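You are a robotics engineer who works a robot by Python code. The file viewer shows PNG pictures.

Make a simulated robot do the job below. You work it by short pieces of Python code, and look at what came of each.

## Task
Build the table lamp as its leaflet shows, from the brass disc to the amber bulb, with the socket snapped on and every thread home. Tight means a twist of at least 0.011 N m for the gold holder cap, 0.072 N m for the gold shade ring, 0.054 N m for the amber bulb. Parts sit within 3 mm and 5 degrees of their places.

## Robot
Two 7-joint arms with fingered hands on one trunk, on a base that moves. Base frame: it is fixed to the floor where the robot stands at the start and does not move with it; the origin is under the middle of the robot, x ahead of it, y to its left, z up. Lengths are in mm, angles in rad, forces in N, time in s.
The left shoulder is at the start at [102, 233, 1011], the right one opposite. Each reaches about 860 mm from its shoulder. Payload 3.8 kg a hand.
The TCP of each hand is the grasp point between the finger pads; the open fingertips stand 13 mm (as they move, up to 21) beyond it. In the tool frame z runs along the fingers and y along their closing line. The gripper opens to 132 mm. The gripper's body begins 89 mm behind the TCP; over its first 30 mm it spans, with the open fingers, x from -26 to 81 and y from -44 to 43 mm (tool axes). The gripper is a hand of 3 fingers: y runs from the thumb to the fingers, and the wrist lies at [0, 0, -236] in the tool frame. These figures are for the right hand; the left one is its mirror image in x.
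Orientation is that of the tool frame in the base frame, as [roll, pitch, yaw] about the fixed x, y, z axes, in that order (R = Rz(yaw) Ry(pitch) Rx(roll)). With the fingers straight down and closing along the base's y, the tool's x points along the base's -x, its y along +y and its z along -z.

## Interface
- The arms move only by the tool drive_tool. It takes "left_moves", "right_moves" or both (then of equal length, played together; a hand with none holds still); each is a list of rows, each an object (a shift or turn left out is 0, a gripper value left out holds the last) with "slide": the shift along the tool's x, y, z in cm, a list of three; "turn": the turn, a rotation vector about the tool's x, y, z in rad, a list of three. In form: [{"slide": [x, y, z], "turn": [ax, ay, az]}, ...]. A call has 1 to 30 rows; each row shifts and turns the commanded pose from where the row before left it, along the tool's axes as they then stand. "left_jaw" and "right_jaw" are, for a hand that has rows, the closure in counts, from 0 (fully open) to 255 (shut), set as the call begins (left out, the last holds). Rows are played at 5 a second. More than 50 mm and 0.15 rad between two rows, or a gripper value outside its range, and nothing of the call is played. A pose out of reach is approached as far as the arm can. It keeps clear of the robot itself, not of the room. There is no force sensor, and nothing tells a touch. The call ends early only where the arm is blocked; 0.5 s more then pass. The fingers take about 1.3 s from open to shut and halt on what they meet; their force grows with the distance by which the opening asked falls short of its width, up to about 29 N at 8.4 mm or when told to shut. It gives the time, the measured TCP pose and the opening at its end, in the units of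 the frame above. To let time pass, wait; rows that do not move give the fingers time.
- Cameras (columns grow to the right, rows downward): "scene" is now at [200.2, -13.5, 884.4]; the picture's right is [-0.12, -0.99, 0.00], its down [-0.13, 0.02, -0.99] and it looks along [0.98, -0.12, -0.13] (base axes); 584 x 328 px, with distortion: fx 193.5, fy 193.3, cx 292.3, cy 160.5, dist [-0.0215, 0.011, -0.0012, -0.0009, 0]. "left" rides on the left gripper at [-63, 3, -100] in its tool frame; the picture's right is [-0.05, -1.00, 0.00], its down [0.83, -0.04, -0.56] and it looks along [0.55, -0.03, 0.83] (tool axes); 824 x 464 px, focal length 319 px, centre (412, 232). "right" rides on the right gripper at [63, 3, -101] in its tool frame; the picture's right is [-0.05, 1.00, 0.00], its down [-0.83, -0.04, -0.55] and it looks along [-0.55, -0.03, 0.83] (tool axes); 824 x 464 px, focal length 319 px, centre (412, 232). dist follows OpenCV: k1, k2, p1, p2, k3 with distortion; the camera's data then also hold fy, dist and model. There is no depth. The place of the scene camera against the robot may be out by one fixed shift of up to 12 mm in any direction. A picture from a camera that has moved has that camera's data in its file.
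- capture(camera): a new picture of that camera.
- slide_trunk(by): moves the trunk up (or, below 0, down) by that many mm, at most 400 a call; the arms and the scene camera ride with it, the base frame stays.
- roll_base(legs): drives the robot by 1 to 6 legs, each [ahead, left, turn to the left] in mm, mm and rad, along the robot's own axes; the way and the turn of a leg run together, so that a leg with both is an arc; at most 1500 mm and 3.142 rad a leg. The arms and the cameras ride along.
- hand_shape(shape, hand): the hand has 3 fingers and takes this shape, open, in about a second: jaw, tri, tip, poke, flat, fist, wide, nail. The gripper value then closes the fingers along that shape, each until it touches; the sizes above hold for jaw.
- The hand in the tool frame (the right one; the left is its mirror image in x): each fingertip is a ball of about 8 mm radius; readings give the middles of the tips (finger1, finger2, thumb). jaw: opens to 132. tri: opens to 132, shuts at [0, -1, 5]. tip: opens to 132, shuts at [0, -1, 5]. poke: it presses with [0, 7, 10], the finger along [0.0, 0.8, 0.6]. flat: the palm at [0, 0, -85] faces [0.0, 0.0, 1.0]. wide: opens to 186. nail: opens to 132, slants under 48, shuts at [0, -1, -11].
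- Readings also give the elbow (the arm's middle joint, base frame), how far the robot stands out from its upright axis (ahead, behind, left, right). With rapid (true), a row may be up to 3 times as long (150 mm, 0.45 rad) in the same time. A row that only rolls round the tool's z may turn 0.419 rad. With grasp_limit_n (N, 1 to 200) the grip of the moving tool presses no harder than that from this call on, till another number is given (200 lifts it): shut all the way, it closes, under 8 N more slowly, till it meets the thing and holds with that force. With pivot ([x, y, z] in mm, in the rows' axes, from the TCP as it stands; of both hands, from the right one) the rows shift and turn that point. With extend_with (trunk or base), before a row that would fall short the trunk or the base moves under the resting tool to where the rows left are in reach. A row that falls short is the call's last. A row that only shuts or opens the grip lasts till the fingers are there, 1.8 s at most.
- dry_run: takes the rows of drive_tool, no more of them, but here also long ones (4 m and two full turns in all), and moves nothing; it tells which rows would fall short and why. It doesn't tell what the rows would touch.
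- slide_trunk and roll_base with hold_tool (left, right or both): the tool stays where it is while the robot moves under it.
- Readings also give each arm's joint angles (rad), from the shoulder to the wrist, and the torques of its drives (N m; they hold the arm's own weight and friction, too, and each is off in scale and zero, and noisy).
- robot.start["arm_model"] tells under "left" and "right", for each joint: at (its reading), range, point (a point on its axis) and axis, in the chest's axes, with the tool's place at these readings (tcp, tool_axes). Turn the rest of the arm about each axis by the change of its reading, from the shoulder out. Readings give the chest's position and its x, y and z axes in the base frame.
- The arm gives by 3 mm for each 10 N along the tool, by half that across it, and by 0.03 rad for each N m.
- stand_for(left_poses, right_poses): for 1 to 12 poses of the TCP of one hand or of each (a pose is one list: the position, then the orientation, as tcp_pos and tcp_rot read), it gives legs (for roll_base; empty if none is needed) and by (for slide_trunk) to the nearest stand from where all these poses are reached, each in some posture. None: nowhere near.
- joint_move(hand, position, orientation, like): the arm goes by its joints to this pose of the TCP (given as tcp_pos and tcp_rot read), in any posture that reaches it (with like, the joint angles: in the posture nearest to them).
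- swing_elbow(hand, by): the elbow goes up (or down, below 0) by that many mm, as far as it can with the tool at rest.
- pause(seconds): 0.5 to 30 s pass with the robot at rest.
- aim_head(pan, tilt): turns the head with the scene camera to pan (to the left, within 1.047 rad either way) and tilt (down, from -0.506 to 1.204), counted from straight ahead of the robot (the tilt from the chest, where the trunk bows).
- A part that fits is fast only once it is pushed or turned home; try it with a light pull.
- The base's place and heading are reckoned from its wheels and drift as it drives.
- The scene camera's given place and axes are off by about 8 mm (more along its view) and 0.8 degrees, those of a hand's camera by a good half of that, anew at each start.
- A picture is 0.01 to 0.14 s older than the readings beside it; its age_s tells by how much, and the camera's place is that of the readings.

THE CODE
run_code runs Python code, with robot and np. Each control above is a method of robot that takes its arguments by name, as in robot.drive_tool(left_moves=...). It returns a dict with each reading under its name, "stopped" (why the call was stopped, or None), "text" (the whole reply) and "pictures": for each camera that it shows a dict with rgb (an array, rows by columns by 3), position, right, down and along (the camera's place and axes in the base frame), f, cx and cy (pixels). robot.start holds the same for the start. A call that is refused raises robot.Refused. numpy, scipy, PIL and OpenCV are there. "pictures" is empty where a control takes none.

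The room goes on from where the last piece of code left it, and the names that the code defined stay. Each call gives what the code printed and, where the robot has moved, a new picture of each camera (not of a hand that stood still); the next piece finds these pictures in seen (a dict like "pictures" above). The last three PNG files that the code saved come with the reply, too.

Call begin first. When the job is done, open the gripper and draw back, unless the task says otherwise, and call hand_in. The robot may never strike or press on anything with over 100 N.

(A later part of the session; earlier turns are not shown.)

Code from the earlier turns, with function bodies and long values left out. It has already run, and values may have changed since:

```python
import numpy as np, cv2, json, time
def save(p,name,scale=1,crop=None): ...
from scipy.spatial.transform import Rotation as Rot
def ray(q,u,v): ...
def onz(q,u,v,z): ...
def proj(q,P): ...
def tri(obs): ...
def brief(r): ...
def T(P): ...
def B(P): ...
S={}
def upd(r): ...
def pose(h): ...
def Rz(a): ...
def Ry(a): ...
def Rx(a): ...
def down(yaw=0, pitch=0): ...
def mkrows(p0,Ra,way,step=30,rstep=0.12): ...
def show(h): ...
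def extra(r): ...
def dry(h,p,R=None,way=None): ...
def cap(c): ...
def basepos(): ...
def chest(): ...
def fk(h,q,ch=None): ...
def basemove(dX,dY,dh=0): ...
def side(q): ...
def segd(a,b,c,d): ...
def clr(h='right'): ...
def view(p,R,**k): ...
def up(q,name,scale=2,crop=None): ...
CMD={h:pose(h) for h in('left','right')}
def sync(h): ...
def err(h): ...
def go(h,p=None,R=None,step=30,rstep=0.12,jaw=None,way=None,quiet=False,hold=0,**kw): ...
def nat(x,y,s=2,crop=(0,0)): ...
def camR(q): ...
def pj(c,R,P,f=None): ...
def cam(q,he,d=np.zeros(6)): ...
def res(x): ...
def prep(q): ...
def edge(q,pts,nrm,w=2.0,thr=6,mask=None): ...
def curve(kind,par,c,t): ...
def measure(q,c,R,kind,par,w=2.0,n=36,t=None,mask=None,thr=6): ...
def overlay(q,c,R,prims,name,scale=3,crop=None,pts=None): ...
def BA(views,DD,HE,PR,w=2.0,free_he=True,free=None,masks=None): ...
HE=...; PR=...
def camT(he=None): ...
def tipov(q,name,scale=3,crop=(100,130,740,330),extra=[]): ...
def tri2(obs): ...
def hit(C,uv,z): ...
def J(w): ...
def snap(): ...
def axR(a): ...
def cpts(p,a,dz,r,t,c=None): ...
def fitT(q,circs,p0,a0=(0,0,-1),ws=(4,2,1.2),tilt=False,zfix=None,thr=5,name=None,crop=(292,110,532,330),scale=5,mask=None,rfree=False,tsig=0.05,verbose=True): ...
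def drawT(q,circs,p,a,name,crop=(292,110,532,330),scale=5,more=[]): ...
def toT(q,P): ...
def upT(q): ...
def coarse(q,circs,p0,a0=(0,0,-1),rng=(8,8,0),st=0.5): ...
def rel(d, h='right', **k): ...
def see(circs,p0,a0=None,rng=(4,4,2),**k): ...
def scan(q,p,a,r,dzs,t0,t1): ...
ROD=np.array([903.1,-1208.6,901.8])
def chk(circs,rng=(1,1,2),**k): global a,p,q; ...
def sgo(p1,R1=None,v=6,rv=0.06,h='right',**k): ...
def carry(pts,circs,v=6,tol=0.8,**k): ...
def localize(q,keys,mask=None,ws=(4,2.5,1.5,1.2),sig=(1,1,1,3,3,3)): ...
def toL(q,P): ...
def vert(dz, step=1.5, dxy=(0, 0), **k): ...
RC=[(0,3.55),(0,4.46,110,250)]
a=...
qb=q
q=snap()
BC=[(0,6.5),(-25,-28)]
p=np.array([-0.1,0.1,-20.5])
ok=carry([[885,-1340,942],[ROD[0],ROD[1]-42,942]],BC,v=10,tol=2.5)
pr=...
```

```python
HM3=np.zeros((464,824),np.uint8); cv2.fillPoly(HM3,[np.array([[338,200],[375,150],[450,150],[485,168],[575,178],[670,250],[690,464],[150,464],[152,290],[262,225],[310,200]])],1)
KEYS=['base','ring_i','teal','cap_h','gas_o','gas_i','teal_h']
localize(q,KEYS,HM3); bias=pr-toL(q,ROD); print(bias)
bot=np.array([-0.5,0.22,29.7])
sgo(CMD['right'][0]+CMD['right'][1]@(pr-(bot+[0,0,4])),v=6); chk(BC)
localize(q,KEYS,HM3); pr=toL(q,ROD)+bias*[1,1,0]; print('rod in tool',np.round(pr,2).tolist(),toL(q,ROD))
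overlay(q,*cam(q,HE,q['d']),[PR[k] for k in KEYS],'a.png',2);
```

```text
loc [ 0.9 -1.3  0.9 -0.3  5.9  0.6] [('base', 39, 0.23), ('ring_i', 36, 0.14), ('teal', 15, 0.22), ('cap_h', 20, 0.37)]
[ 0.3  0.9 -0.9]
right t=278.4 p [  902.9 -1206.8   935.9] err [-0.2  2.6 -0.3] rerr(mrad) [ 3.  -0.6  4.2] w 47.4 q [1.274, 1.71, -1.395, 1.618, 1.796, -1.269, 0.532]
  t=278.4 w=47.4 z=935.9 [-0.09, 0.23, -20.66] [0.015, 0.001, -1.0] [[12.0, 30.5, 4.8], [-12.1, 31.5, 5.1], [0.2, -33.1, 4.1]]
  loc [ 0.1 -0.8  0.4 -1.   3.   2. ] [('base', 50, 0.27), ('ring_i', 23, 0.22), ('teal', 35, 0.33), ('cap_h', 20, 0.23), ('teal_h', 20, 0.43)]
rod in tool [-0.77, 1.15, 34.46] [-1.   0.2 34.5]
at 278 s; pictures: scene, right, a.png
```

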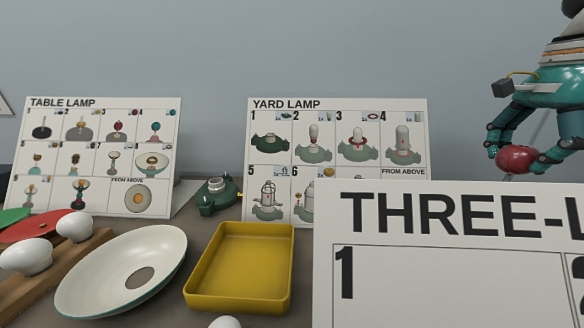

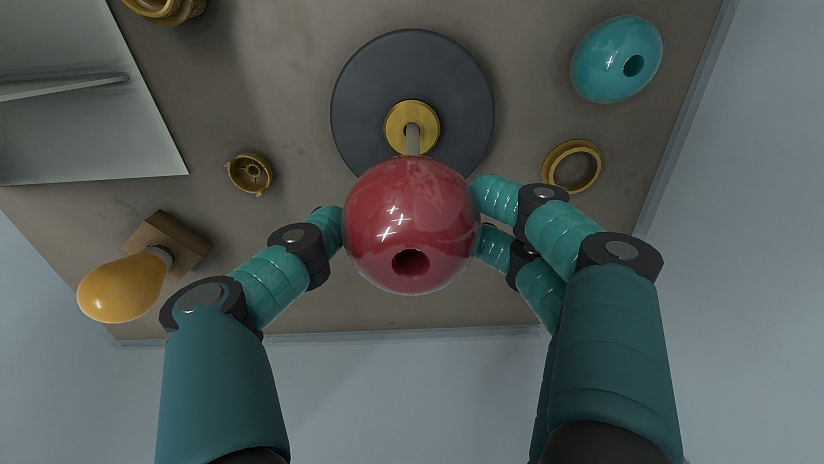

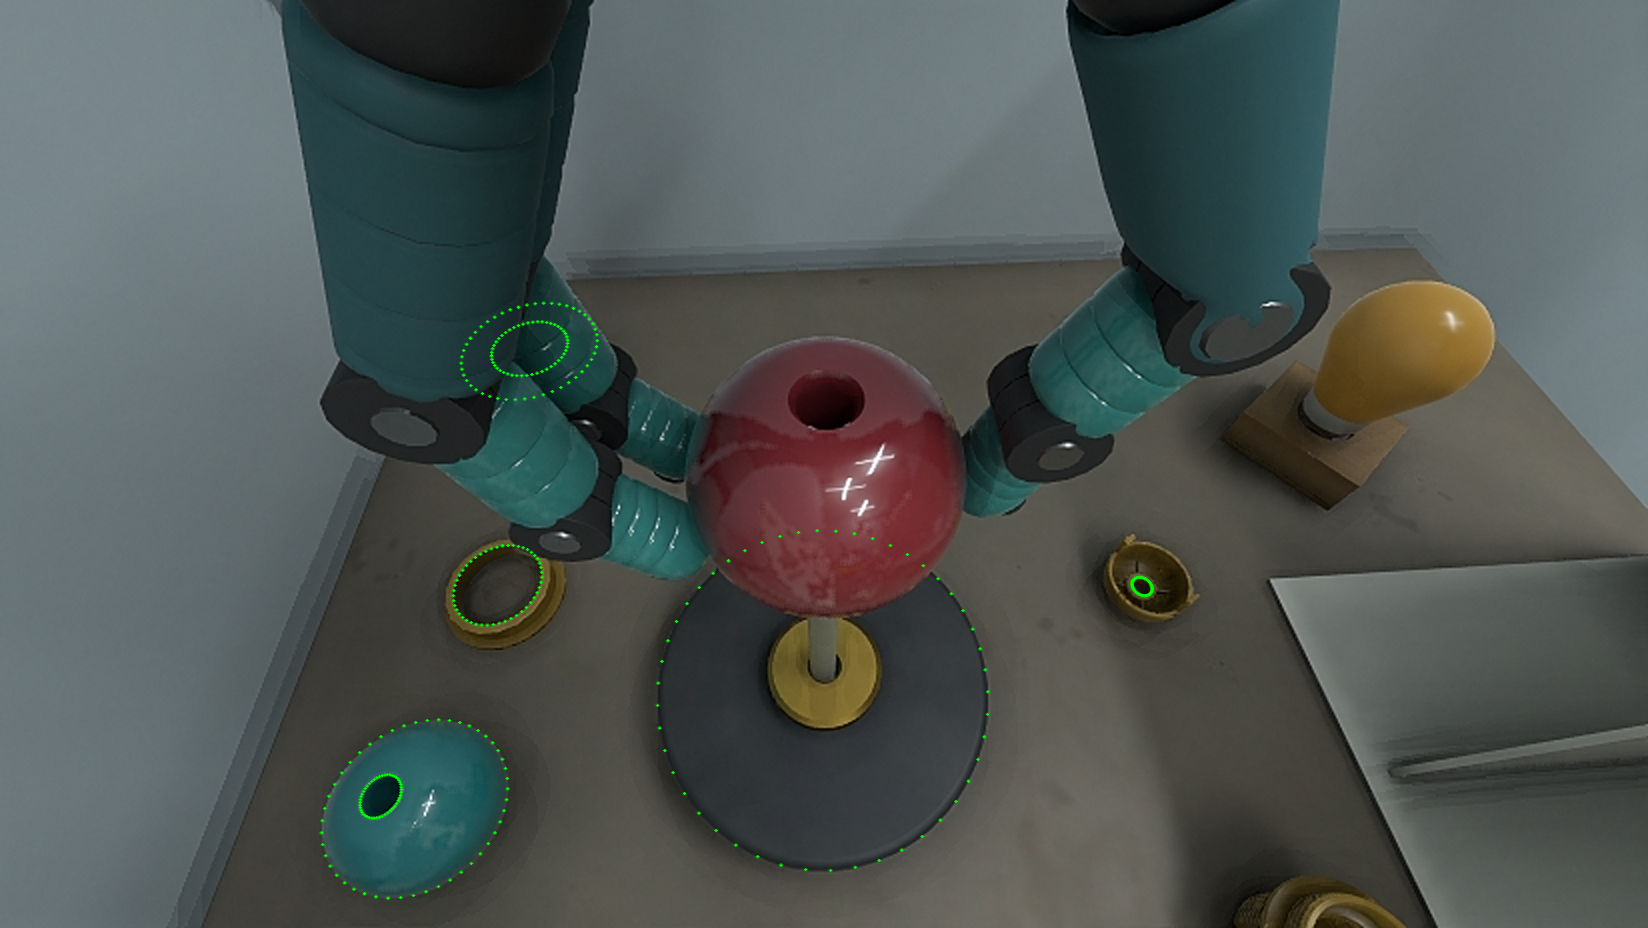

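```python
vert(-9,1,(-0.3,0.5)); chk(BC); print(S['right_joint torques'])
localize(q,KEYS,HM3); print(toL(q,ROD))
if toL(q,ROD)[2]<27 and abs(p[2]+20.4)<1.2:
    vert(-12,2); chk(BC); print(S['right_joint torques'])
    localize(q,KEYS,HM3); print(toL(q,ROD))
```

```text
right t=280.5 p [  903.3 -1207.6   927.7] err [-0.2  2.1  0.5] rerr(mrad) [ 3.  -0.6  4.2] w 47.4 q [1.26, 1.702, -1.398, 1.611, 1.791, -1.251, 0.531]
  t=280.5 w=47.4 z=927.7 [0.18, 0.24, -20.98] [0.01, -0.001, -1.0] [[12.0, 30.5, 4.8], [-12.1, 31.5, 5.1], [0.2, -33.1, 4.1]]
[8.61, 8.46, 4.96, -1.11, -0.09, 0.21, 0.06]
  loc [ 0.5  0.   0.9 -0.2  3.8  1.2] [('base', 47, 0.21), ('ring_i', 23, 0.15), ('teal', 36, 0.27), ('cap_h', 20, 0.21), ('teal_h', 20, 0.45)]
[-1.1 -0.6 26.8]
right t=282.0 p [  901.8 -1206.2   915. ] err [-1.8  3.6 -0.2] rerr(mrad) [ 1.  -1.6  2.2] w 47.4 q [1.237, 1.689, -1.405, 1.611, 1.78, -1.22, 0.538]
  t=282.0 w=47.4 z=915.0 [0.74, 0.32, -21.06] [0.036, 0.0, -0.999] [[12.0, 30.5, 4.8], [-12.1, 31.5, 5.1], [0.2, -33.1, 4.1]]
[8.33, 7.06, 4.64, -0.14, 0.5, 0.08, 0.07]
  loc [ 1.5 -1.5  0.6 -0.1  3.   2.5] [('base', 47, 0.21), ('ring_i', 21, 0.21), ('teal', 36, 0.27), ('cap_h', 20, 0.23), ('teal_h', 20, 0.44)]
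[-1.  -0.1 13.8]
at 282 s; pictures: scene, right
```

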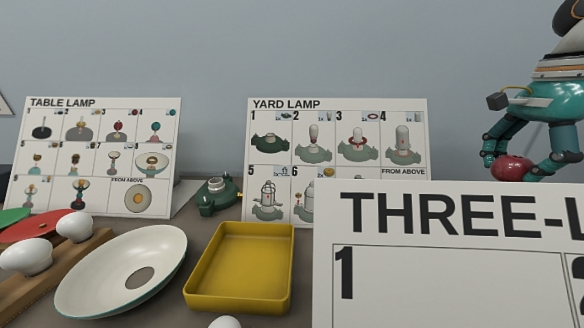

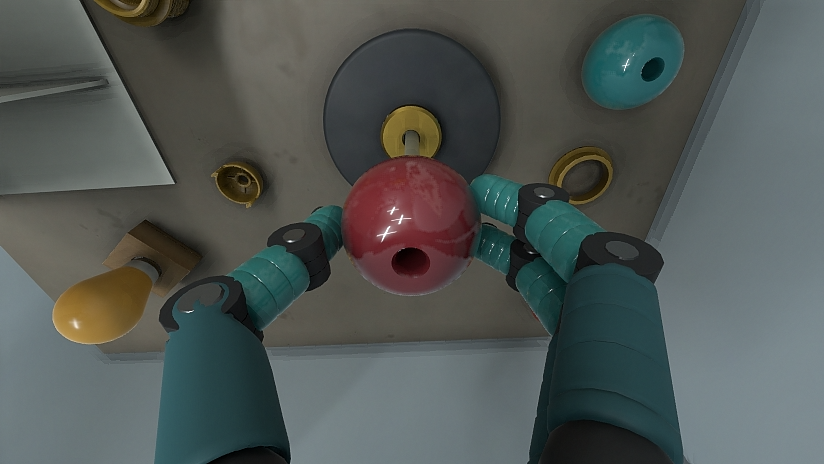

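```python
vert(-36,3,(-0.9,0)); chk(BC,name='a.png',crop=(332,130,492,260),scale=7); print(S['right_joint torques'])
localize(q,KEYS,HM3); pl=toL(q,ROD); print(pl)
pr=coarse(q,RC,pl,upT(q),(3,3,0)); pr,_=fitT(q,RC,pr,upT(q),ws=(1.5,1.2),zfix=pl[2])
```

```text
right t=285.1 p [  903.8 -1208.6   879.3] err [0.3 2.  0.1] rerr(mrad) [1.  0.6 3.2] w 46.9 q [1.178, 1.646, -1.422, 1.58, 1.765, -1.145, 0.529]
  t=285.1 w=46.9 z=879.3 [-0.06, 0.29, -20.97] [0.006, 0.002, -1.0] [[12.0, 30.5, 4.8], [-12.1, 31.5, 5.1], [0.2, -33.1, 4.1]]
[8.73, 10.13, 4.86, -0.82, -0.17, 0.27, 0.07]
  loc [ 0.7 -0.7  1.1  2.2  3.8  2.5] [('base', 45, 0.26), ('ring_i', 18, 0.22), ('teal', 36, 0.36), ('cap_h', 20, 0.23), ('teal_h', 19, 0.45)]
[  0.8  -1.5 -21.4]
  fit p [1.18, -0.52, -21.43] axis [0.001, -0.001, -1.0] r  [(0, 50, 0.44), (1, 25, 0.27)]
at 285 s; pictures: scene, right, a.png
```

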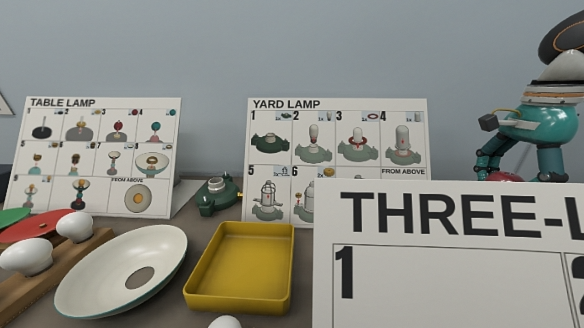

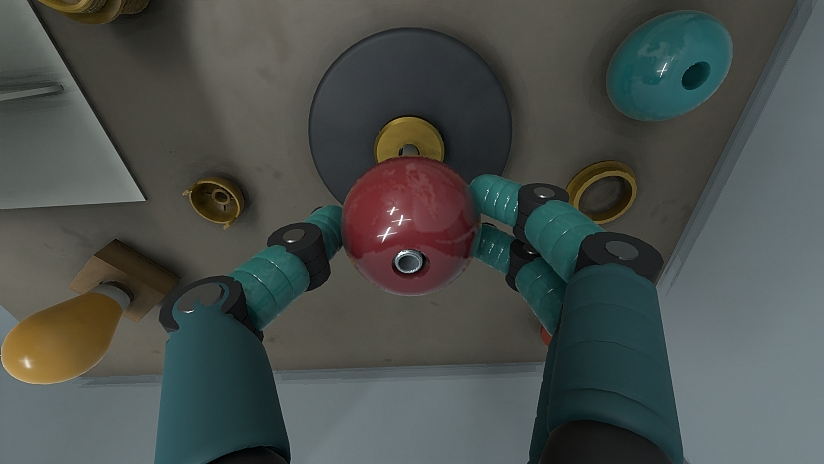

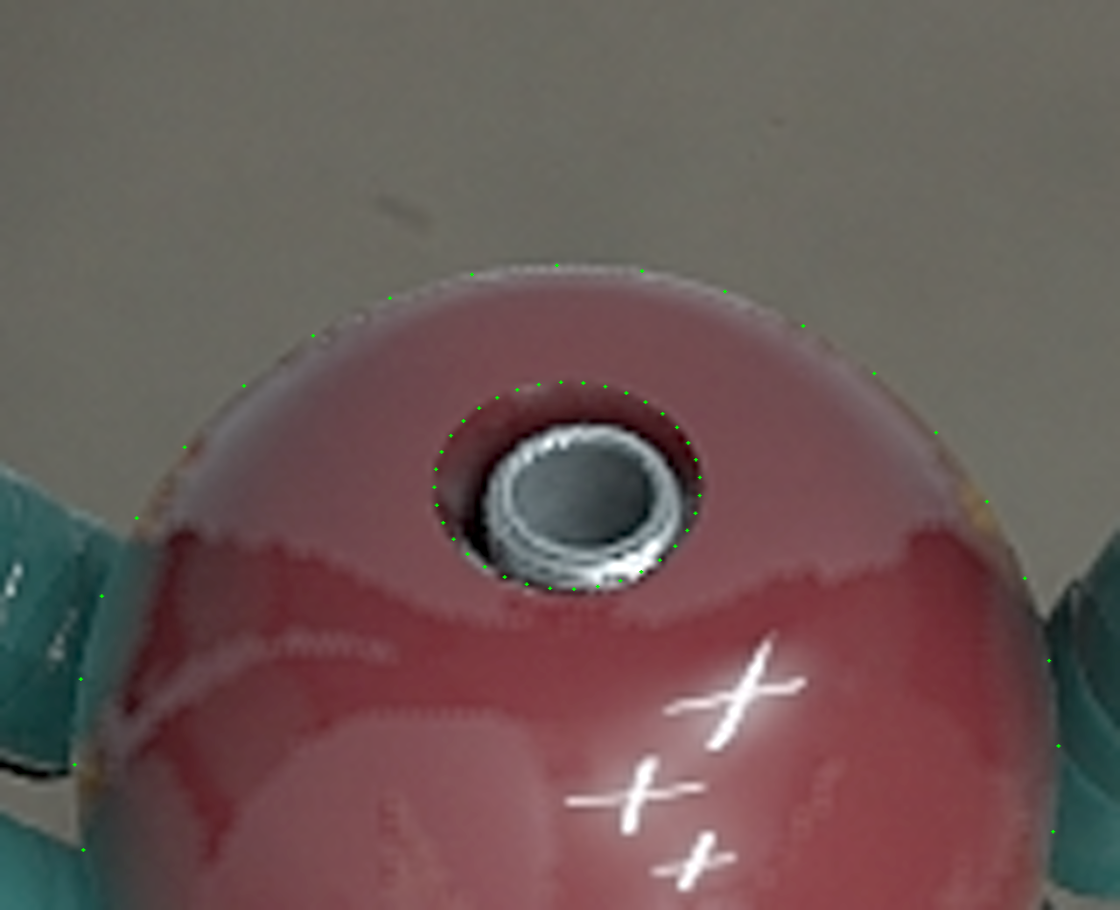

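```python
vert(-28,4,(0.9,-0.6)); chk([(0,6.5,-70,70),(-25,-28)])
vert(-24,3); chk([(0,6.5,-70,70),(-25,-28)]); print(S['right_joint torques'])
go('right',jaw=J(76),grasp_limit_n=200,hold=1)
q=snap(); up(q,'a.png',3,(262,60,562,420))
vert(120,12)
q=snap()
pp=coarse(q,[(-25,-28)],toT(q,[ROD[0],ROD[1],843]),upT(q),(3,3,4)); pp,aa=fitT(q,[(-25,-28)],pp,upT(q),ws=(2,1.2)); print('red top',q['tp']+q['tR']@pp)
```

```text
right t=287.1 p [  902.5 -1207.8   851.7] err [-0.5  1.9  0.5] rerr(mrad) [1.  0.6 3.2] w 46.9 q [1.131, 1.607, -1.435, 1.562, 1.745, -1.086, 0.538]
  t=287.1 w=46.9 z=851.7 [-0.54, 0.6, -20.5] [0.007, 0.015, -1.0] [[12.0, 30.5, 4.8], [-12.1, 31.5, 5.1], [0.2, -33.1, 4.1]]
right t=289.0 p [  901.6 -1208.1   826.9] err [-1.4  1.7 -0.3] rerr(mrad) [ 1.  -1.6  3.2] w 47.0 q [1.093, 1.571, -1.443, 1.538, 1.726, -1.038, 0.541]
  t=289.0 w=47.0 z=826.9 [-0.18, 0.89, -21.45] [-0.004, 0.013, -1.0] [[12.0, 30.5, 4.8], [-12.1, 31.5, 5.1], [0.2, -33.1, 4.1]]
[8.12, 9.0, 4.0, -0.13, 0.43, -0.05, 0.08]
right t=290.4 p [  899.4 -1207.    825.7] err [-3.5  2.7 -1.5] rerr(mrad) [1.  0.6 3.2] w 76.0 q [1.091, 1.573, -1.443, 1.539, 1.728, -1.037, 0.543]
right t=292.9 p [  901.  -1207.7   946.5] err [-1.9  2.  -0.7] rerr(mrad) [1.  0.6 3.2] w 76.1 q [1.241, 1.742, -1.306, 1.635, 1.798, -1.307, 0.532]
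  fit p [-0.53, 1.99, 103.92] axis [0.001, -0.001, -1.0] r  [(0, 56, 0.26)]
red top [  903.  -1208.1   842.6]
at 293 s; pictures: scene, right, a.png
```

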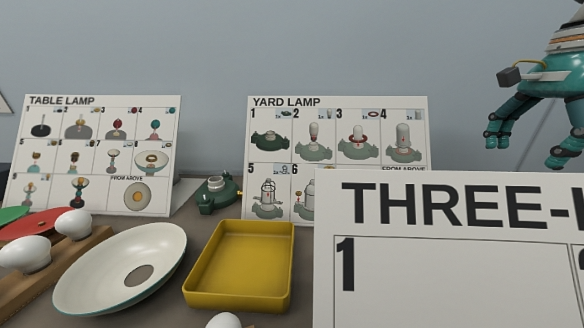

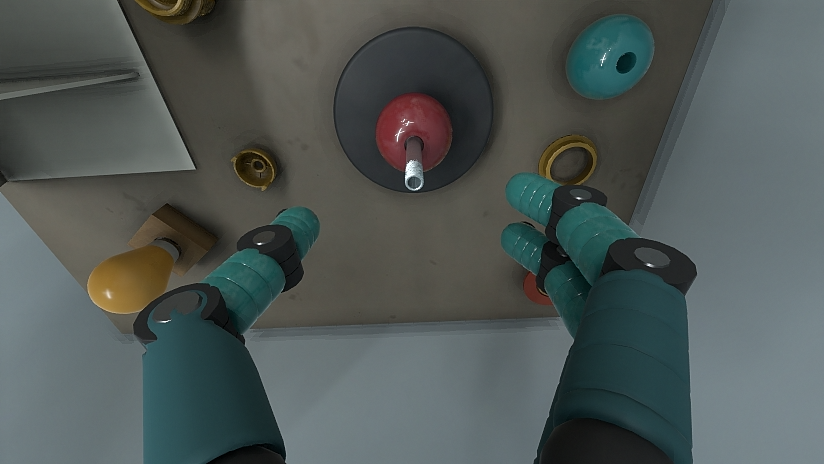

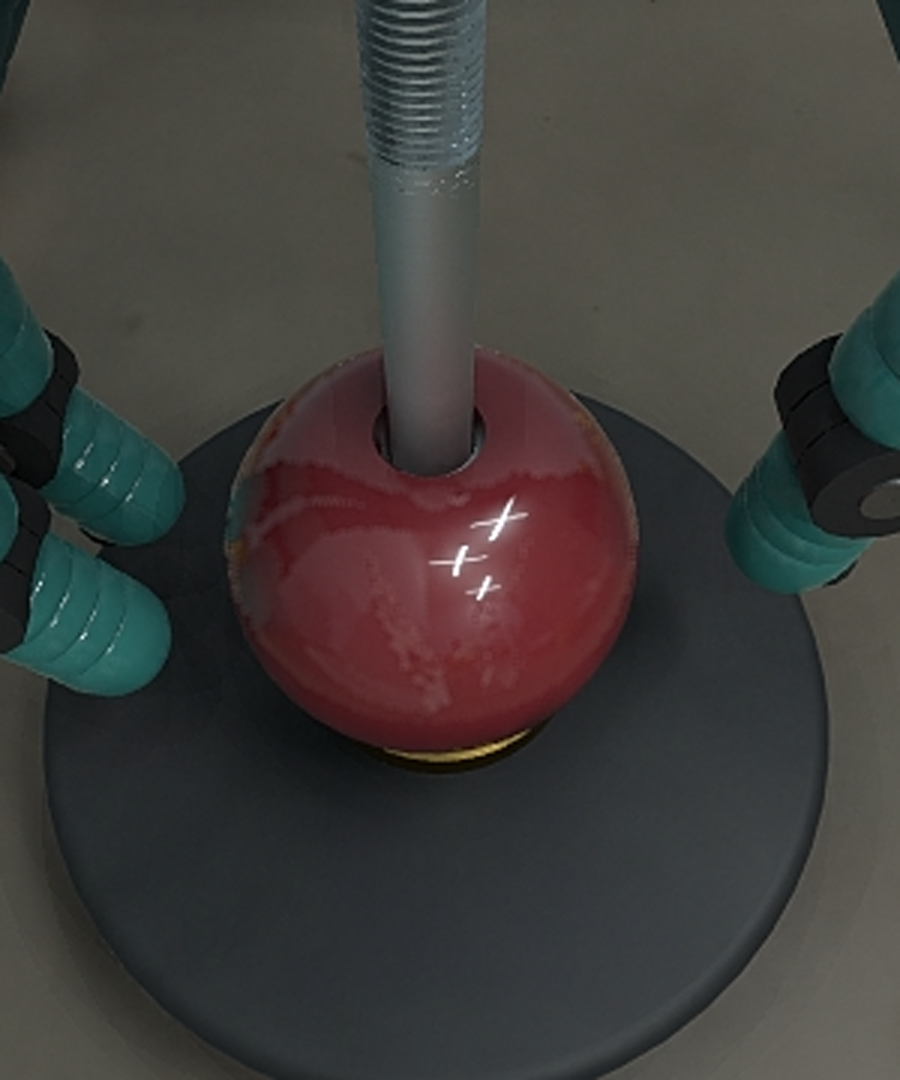

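```python
TEAL=np.array([1049.6,-1168.8,807.8]); Rt=down(0.7,0.25)
TC=TEAL-[0,0,25]; G=TC-Rt@np.array([0,0.5,4.5])
p0,Ra=CMD['right']
way=[([905,-1260,970],down(-0.4,0.1)),([950,-1240,970],Rt),([1020,-1200,900],Rt),(G+[0,0,60],Rt),(G,Rt)]
print(robot.dry_run(right_moves=mkrows(p0,Ra,way,200,0.6))['text'])
```

```text
every row is in reach
right fingertips at the last pose, as now bent (base frame): [[1515.0, 151.0, 779.0], [1513.0, 175.0, 785.0], [1606.0, 170.0, 783.0]]
at 293 s; pictures: scene
```

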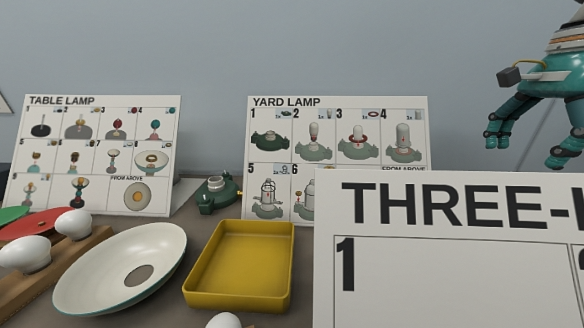

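```python
go('right',way=way[:2],step=15,rstep=0.1,jaw=J(76)); clr()
go('right',way=way[2:4],step=8); clr()
q,p,a=see(BC,toT(snap(),TEAL),name='a.png',crop=(292,130,532,360))
```

```text
right t=298.2 p [  948.  -1237.5   969.9] err [-2.   2.5 -0.1] rerr(mrad) [ 3.1 -1.3 12. ] w 76.1 q [1.094, 1.806, -1.18, 1.497, 1.96, -1.108, -1.988]
   elbow [  619.6 -1342.8  1258. ] wrist [  904.7 -1275.4  1198.1] leaflet d: upper 223 fore 228 hand 277 chest [ 329.  -866.6 1178.6]
right t=303.1 p [ 1047.2 -1166.8   849.1] err [-1.9  3.1  1.9] rerr(mrad) [ 3.1 -1.3 10. ] w 76.1 q [1.164, 1.297, -1.304, 0.981, 1.874, -1.028, -2.051]
   elbow [  720.5 -1255.9  1164.2] wrist [ 1001.8 -1205.4  1076.6] leaflet d: upper 139 fore 149 hand 351 chest [ 328.8 -866.6 1179. ]
  fit p [9.27, -3.5, 38.79] axis [-0.25, 0.002, -0.968] r  [(0, 60, 0.23), (1, 60, 0.25)]
  world [ 1050.  -1169.    809.2]
at 303 s; pictures: scene, right, a.png
```

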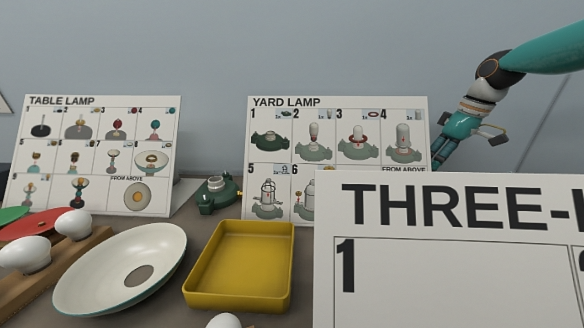

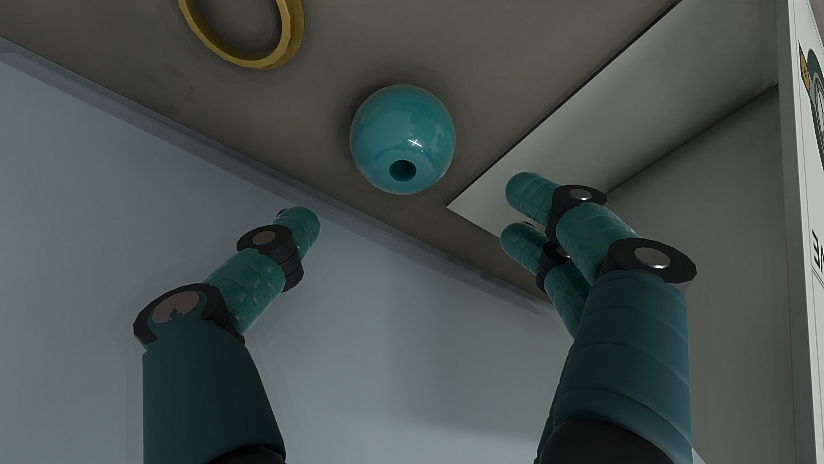

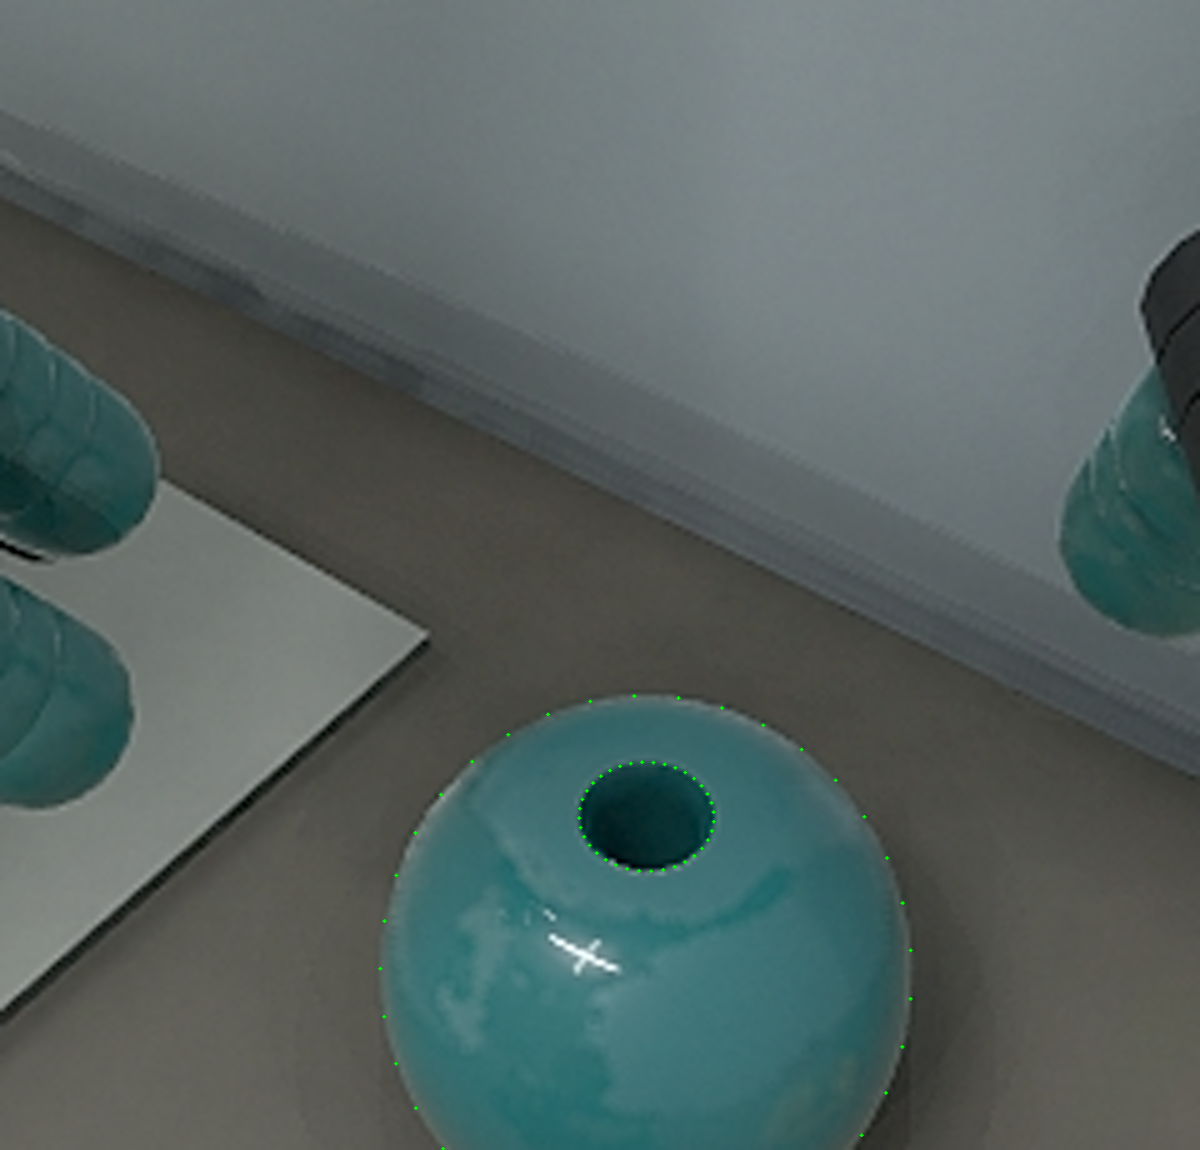

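```python
cen=p-25*a; tg=np.array([0,0.3,4.7])
rel(cen-tg+25*a,step=5); clr()
q,p,a=see(BC,tg,rng=(4,4,3))
cen=p-25*a
if np.linalg.norm(cen-(tg-25*a))<4:
    rel(cen-tg,step=4); clr()
    q,p,a=see(BC,tg+25*a,rng=(3,3,2)); cen=p-25*a; print(cen)
    if np.linalg.norm(cen-tg)<3:
        rel((cen-tg)*[1,1,0],quiet=True)
        go('right',jaw=255,grasp_limit_n=14); upd(robot.pause(seconds=1)); print(S['right_grip_width'],S['right_fingertips'])
        p=tg+25*a; chk(BC,rng=(2,2,1),name='a.png',crop=(292,90,532,320))
```

```text
right t=305.1 p [ 1048.  -1170.5   811.2] err [-3.1  2.6 -0.6] rerr(mrad) [ 3.1 -1.3 10. ] w 76.1 q [1.108, 1.223, -1.286, 0.88, 1.881, -0.99, -2.112]
   elbow [  724.7 -1244.6  1140. ] wrist [ 1004.1 -1209.2  1039.4] leaflet d: upper 120 fore 130 hand 350 chest [ 328.7 -866.7 1179. ]
  fit p [-0.52, 0.82, 3.43] axis [-0.25, 0.002, -0.968] r  [(0, 60, 0.21), (1, 59, 0.24)]
  world [ 1048.5 -1169.    808. ]
right t=306.6 p [ 1049.2 -1170.7   789.2] err [-1.7  2.   1. ] rerr(mrad) [ 3.1 -1.3 10. ] w 76.1 q [1.077, 1.176, -1.274, 0.827, 1.883, -0.965, -2.142]
   elbow [  726.6 -1236.8  1125. ] wrist [ 1003.7 -1207.7  1016.5] leaflet d: upper 108 fore 119 hand 350 chest [ 328.7 -866.7 1179. ]
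  fit p [-5.99, -0.11, -18.55] axis [-0.25, 0.002, -0.968] r  [(0, 60, 0.19), (1, 58, 0.29)]
  world [ 1050.1 -1170.1   808.7]
[ 0.3 -0.1  5.7]
right t=308.9 p [ 1048.6 -1169.6   787.7] err [-2.3  3.6 -0.4] rerr(mrad) [ 3.1 -1.3 10. ] w 47.9 q [1.077, 1.175, -1.274, 0.824, 1.883, -0.963, -2.143]
47.9 [[12.5, 31.0, 4.3], [-12.4, 31.9, 4.4], [0.2, -32.3, 4.0]]
  t=309.9 w=47.9 z=787.6 [-6.56, 1.79, -20.2] [-0.258, 0.018, -0.966] [[12.5, 31.0, 4.3], [-12.4, 31.9, 4.4], [0.2, -32.3, 4.0]]
at 310 s; pictures: scene, right, a.png
```

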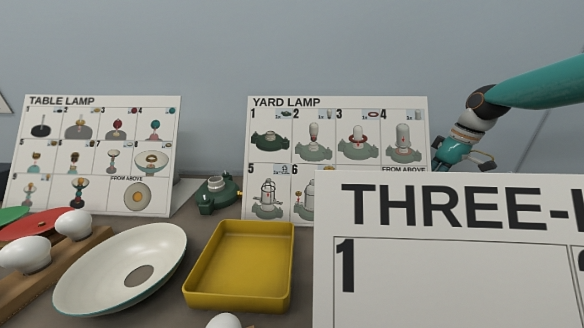

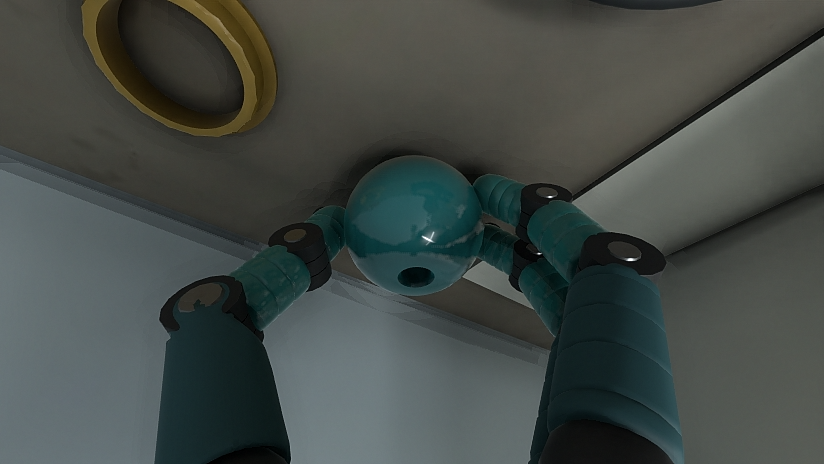

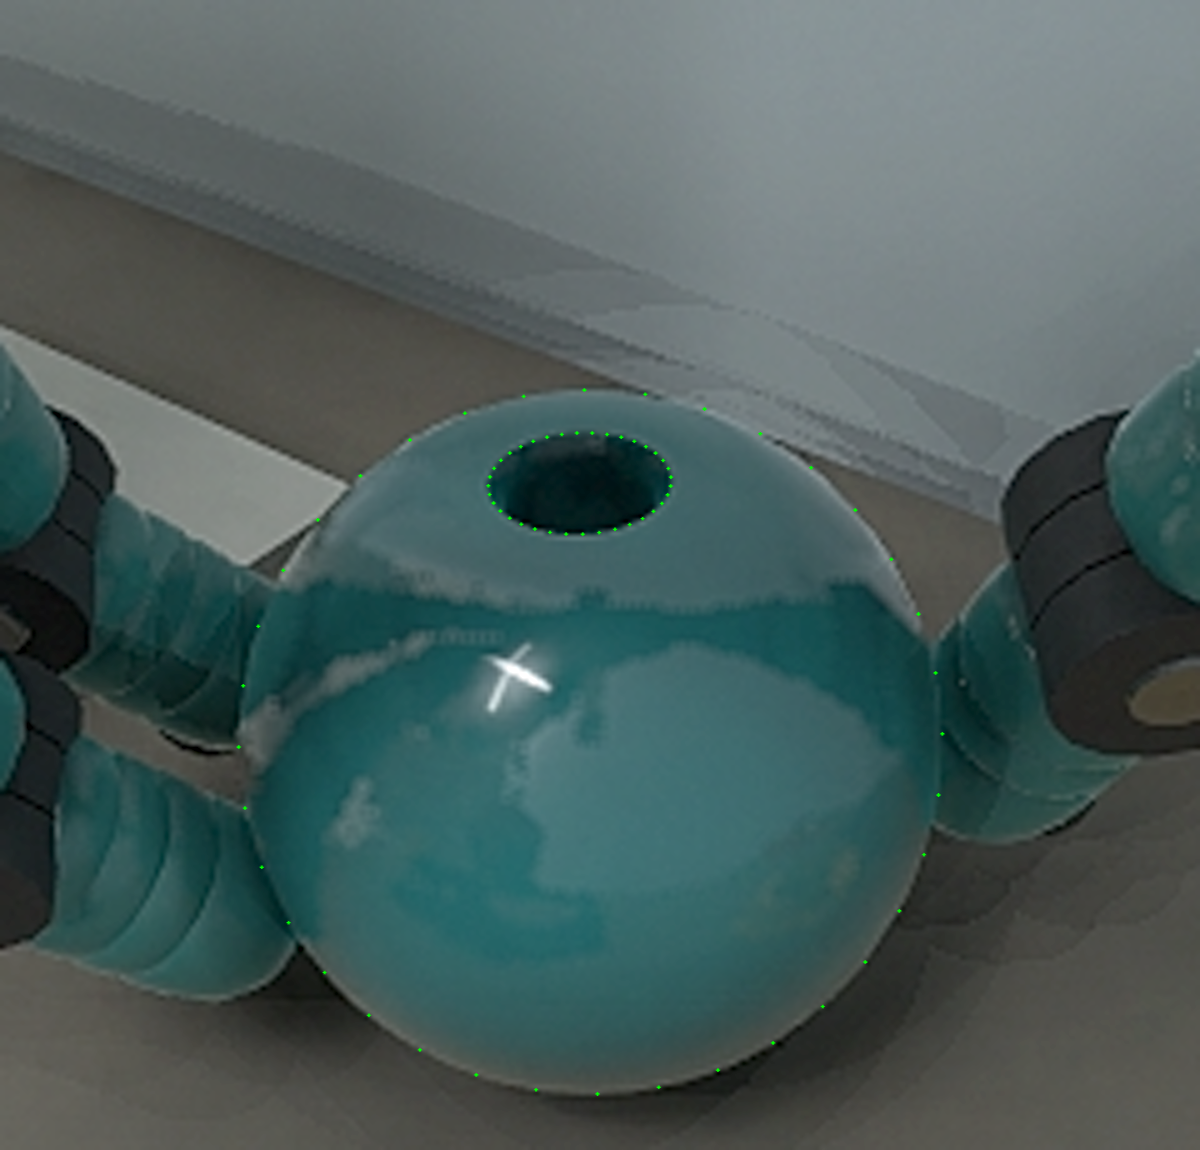

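```python
ok=carry([CMD['right'][0]+[0,0,10],[1035,-1185,870],[985,-1200,942],[ROD[0]+33,ROD[1]+25,941]],BC,v=10,tol=2.5); clr()
if ok:
    pd,ad=p,a
    KEYS=['base','ring_i','gas_o','gas_i','ws_i','cage','cap_h']
    localize(q,KEYS,HM3); pl=toL(q,ROD); print(pl,toT(q,ROD),upT(q))
    pr=coarse(q,RC,pl,upT(q),(4,4,0))
    pr,ar=fitT(q,RC,pr,upT(q),ws=(1.5,1.2),zfix=pr[2])
    drawT(q,BC,pd,ad,'a.png',(292,130,532,464),3.5,more=[(RC,pr,upT(q))]);
```

```text
t=311.0 w=47.9 z=797.4 [-6.73, 1.79, -20.0] [-0.263, 0.019, -0.965] [[12.5, 31.0, 4.3], [-12.4, 31.9, 4.4], [0.2, -32.3, 4.0]]
  t=313.8 w=47.9 z=870.6 [-7.32, 1.79, -19.4] [-0.262, 0.016, -0.965] [[12.5, 31.0, 4.3], [-12.4, 31.9, 4.4], [0.2, -32.3, 4.0]]
  t=317.3 w=47.9 z=942.5 [-7.33, 1.83, -19.56] [-0.259, 0.017, -0.966] [[12.5, 31.0, 4.3], [-12.4, 31.9, 4.4], [0.2, -32.3, 4.0]]
  t=319.5 w=47.9 z=941.8 [-6.98, 1.86, -20.01] [-0.262, 0.023, -0.965] [[12.5, 31.0, 4.3], [-12.4, 31.9, 4.4], [0.2, -32.3, 4.0]]
   elbow [  628.  -1339.5  1252.9] wrist [  889.6 -1220.3  1170.7] leaflet d: upper 218 fore 210 hand 258 chest [ 328.7 -867.2 1179.8]
  loc [ 0.7  0.2 -0.5 -0.5  1.1 -3. ] [('base', 36, 0.23), ('ring_i', 36, 0.2), ('gas_o', 33, 0.23), ('gas_i', 19, 0.28), ('ws_i', 36, 0.19), ('cage', 20, 0.21)]
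[49.7 -0.1 28. ] [49.2 -0.2 28.6] [-0.3  0.  -1. ]
  fit p [49.75, 0.06, 28.01] axis [-0.25, 0.002, -0.968] r  [(0, 52, 0.42), (1, 25, 0.31)]
at 320 s; pictures: scene, right, a.png
```

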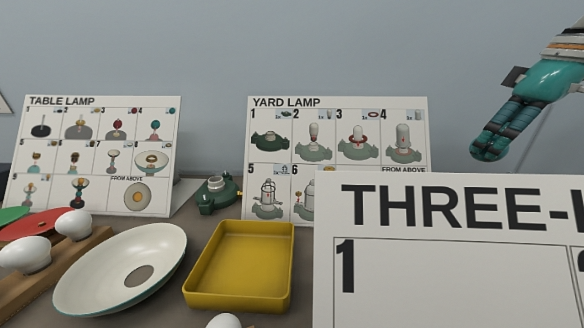

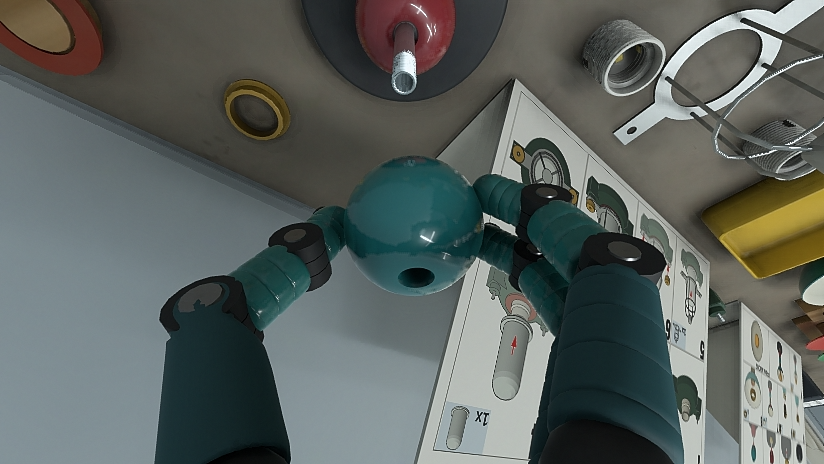

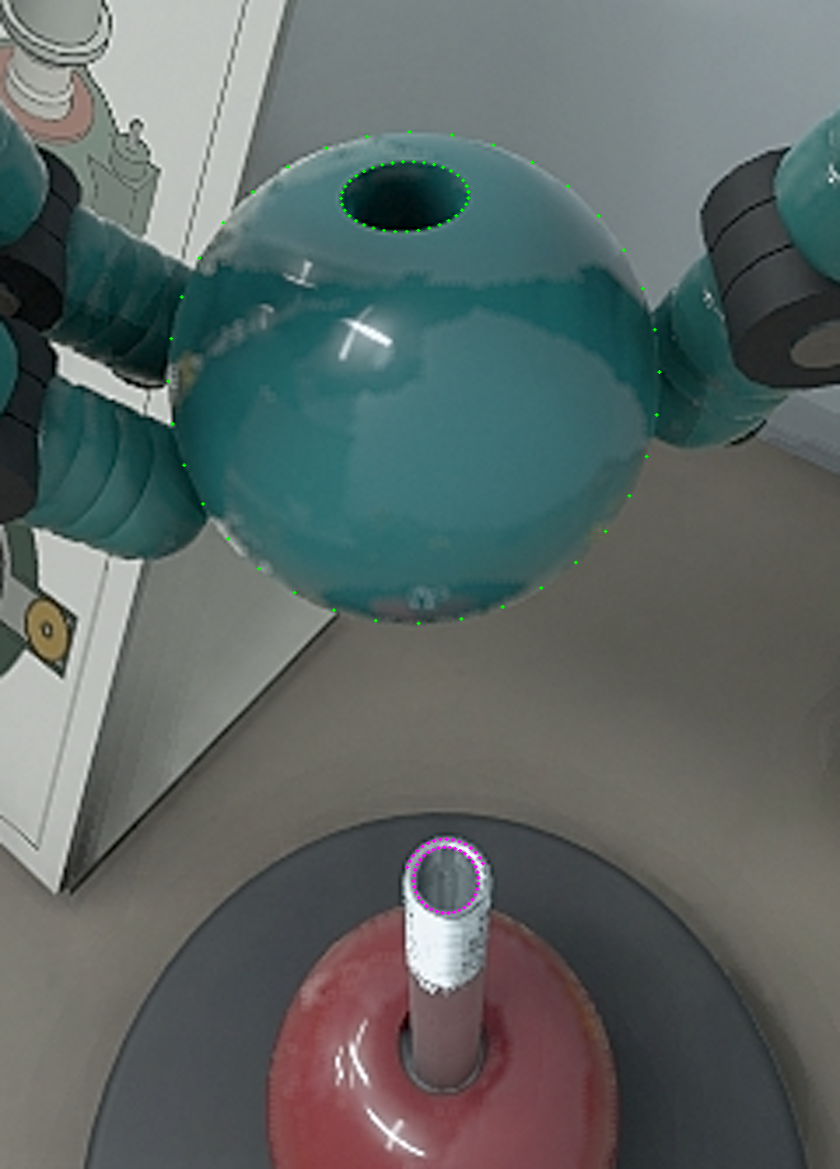

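```python
bias=pr-pl
pd=np.array([-6.95,1.82,-19.9]); ad=np.array([-0.26,0.018,-0.965]); ad/=np.linalg.norm(ad)
bot=pd-50*ad
def place(q,pt_tool,ax_tool,P_target_tool,level=True):
    """new command so that tool point pt_tool gets to where P_target_tool is now, with ax_tool vertical"""
    Rc=CMD['right'][1]; u=(q['lR'] if 'lR' in q else q['tR']).T@np.array([0,0,1.])
    dR=Rot.from_rotvec(np.cross(ax_tool,u)).as_matrix() if level else np.eye(3)
    return CMD['right'][0]+Rc@(P_target_tool-dR@pt_tool), Rc@dR
P1,R1=place(q,bot,ad,pr+4*upT(q))
sgo(P1,R1,v=6); chk(BC)
localize(q,KEYS,HM3); pr=toL(q,ROD)+bias; u=q['lR'].T@[0,0,1.]; d=pr-bot; print('off',d-u*(d@u),'gap',-d@u,np.round(u,3).tolist())
```

```text
right t=322.5 p [  901.9 -1210.8   934.4] err [-2.4  1.4 -0.1] rerr(mrad) [0.7 5.  7.8] w 48.1 q [1.042, 1.885, -1.255, 1.744, 1.932, -0.932, -1.859]
  t=322.5 w=48.1 z=934.4 [-6.89, 1.86, -20.14] [-0.263, 0.023, -0.965] [[12.5, 31.0, 4.3], [-12.4, 31.9, 4.4], [0.2, -32.3, 4.0]]
  loc [ 0.   0.8 -0.   0.1  2.3 -0.1] [('base', 46, 0.21), ('ring_i', 36, 0.24), ('gas_o', 63, 0.19), ('gas_i', 36, 0.21), ('ws_i', 34, 0.21), ('cage', 20, 0.21)]
off [-0.3 -1.1  0.1] gap 3.6203070126737815 [-0.254, 0.021, -0.967]
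at 323 s; pictures: scene, right
```

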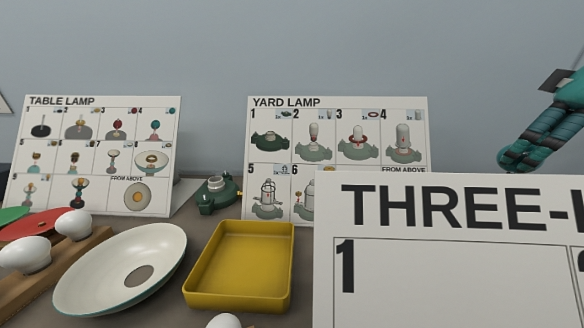

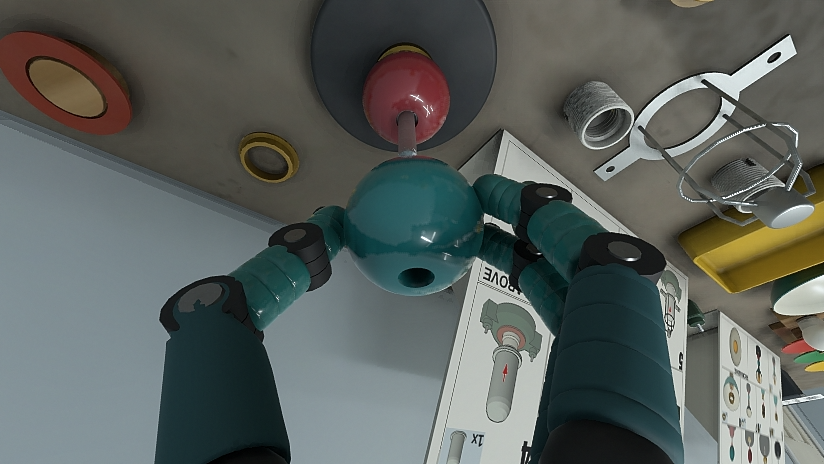

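```python
def rodoff(pt):
    localize(q,KEYS,HM3); pr=toL(q,ROD)+bias; u=q['lR'].T@[0,0,1.]; d=pr-pt; o=d-u*(d@u); print('   off',np.round(o,2).tolist(),'gap %.1f'%(-d@u)); return o,-d@u
vert(-1.5,1,(-0.3,-1.1),quiet=True); chk(BC); o,g=rodoff(bot)
vert(-8,1,o[:2]*0.7,quiet=True); chk(BC); o,g=rodoff(bot)
if g<-4 and abs(p[2]-pd[2])<1.5:
    vert(-20,2.5,o[:2]*0.7,quiet=True); chk(BC); o,g=rodoff(bot)
    vert(-(58.8+g)+1.5,3,o[:2]*0.7,quiet=True); chk([(0,6.5,-70,70),(-25,-28)],name='a.png',crop=(292,90,532,400),scale=4); o,g=rodoff(bot)
```

```text
t=323.3 w=48.1 z=933.4 [-6.76, 1.87, -20.29] [-0.264, 0.022, -0.964] [[12.5, 31.0, 4.3], [-12.4, 31.9, 4.4], [0.2, -32.3, 4.0]]
  loc [-1.2 -0.6  0.  -0.4  3.1 -0.1] [('base', 45, 0.17), ('ring_i', 36, 0.18), ('gas_o', 63, 0.19), ('gas_i', 36, 0.21), ('ws_i', 36, 0.19), ('cage', 20, 0.19)]
   off [-0.45, 0.35, 0.12] gap 2.7
  t=325.1 w=48.1 z=924.9 [-6.9, 1.86, -20.13] [-0.263, 0.024, -0.964] [[12.5, 31.0, 4.3], [-12.4, 31.9, 4.4], [0.2, -32.3, 4.0]]
  loc [ 0.9  0.   0.4 -0.3  1.1 -2.6] [('base', 42, 0.21), ('ring_i', 36, 0.18), ('gas_o', 57, 0.18), ('gas_i', 36, 0.22), ('ws_i', 34, 0.17), ('cage', 20, 0.16)]
   off [0.59, -0.2, -0.16] gap -5.4
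  t=327.2 w=48.1 z=904.8 [-6.88, 1.88, -20.14] [-0.26, 0.023, -0.965] [[12.5, 31.0, 4.3], [-12.4, 31.9, 4.4], [0.2, -32.3, 4.0]]
  loc [-0.5 -1.   0.8 -1.9  2.1  1.3] [('base', 40, 0.22), ('ring_i', 36, 0.21), ('gas_o', 47, 0.17), ('gas_i', 30, 0.19), ('ws_i', 32, 0.19), ('cage', 20, 0.22)]
   off [0.58, 0.96, -0.13] gap -25.2
  t=329.8 w=48.1 z=873.5 [-6.87, 1.95, -20.2] [-0.262, 0.029, -0.965] [[12.5, 31.0, 4.3], [-12.4, 31.9, 4.4], [0.2, -32.3, 4.0]]
  loc [ 0.1 -0.3 -0.6 -1.5  3.4 -0.2] [('base', 40, 0.26), ('ring_i', 35, 0.2), ('gas_o', 34, 0.22), ('gas_i', 16, 0.31), ('ws_i', 35, 0.21), ('cage', 20, 0.22)]
   off [0.48, 0.36, -0.12] gap -57.9
at 330 s; pictures: scene, right, a.png
```

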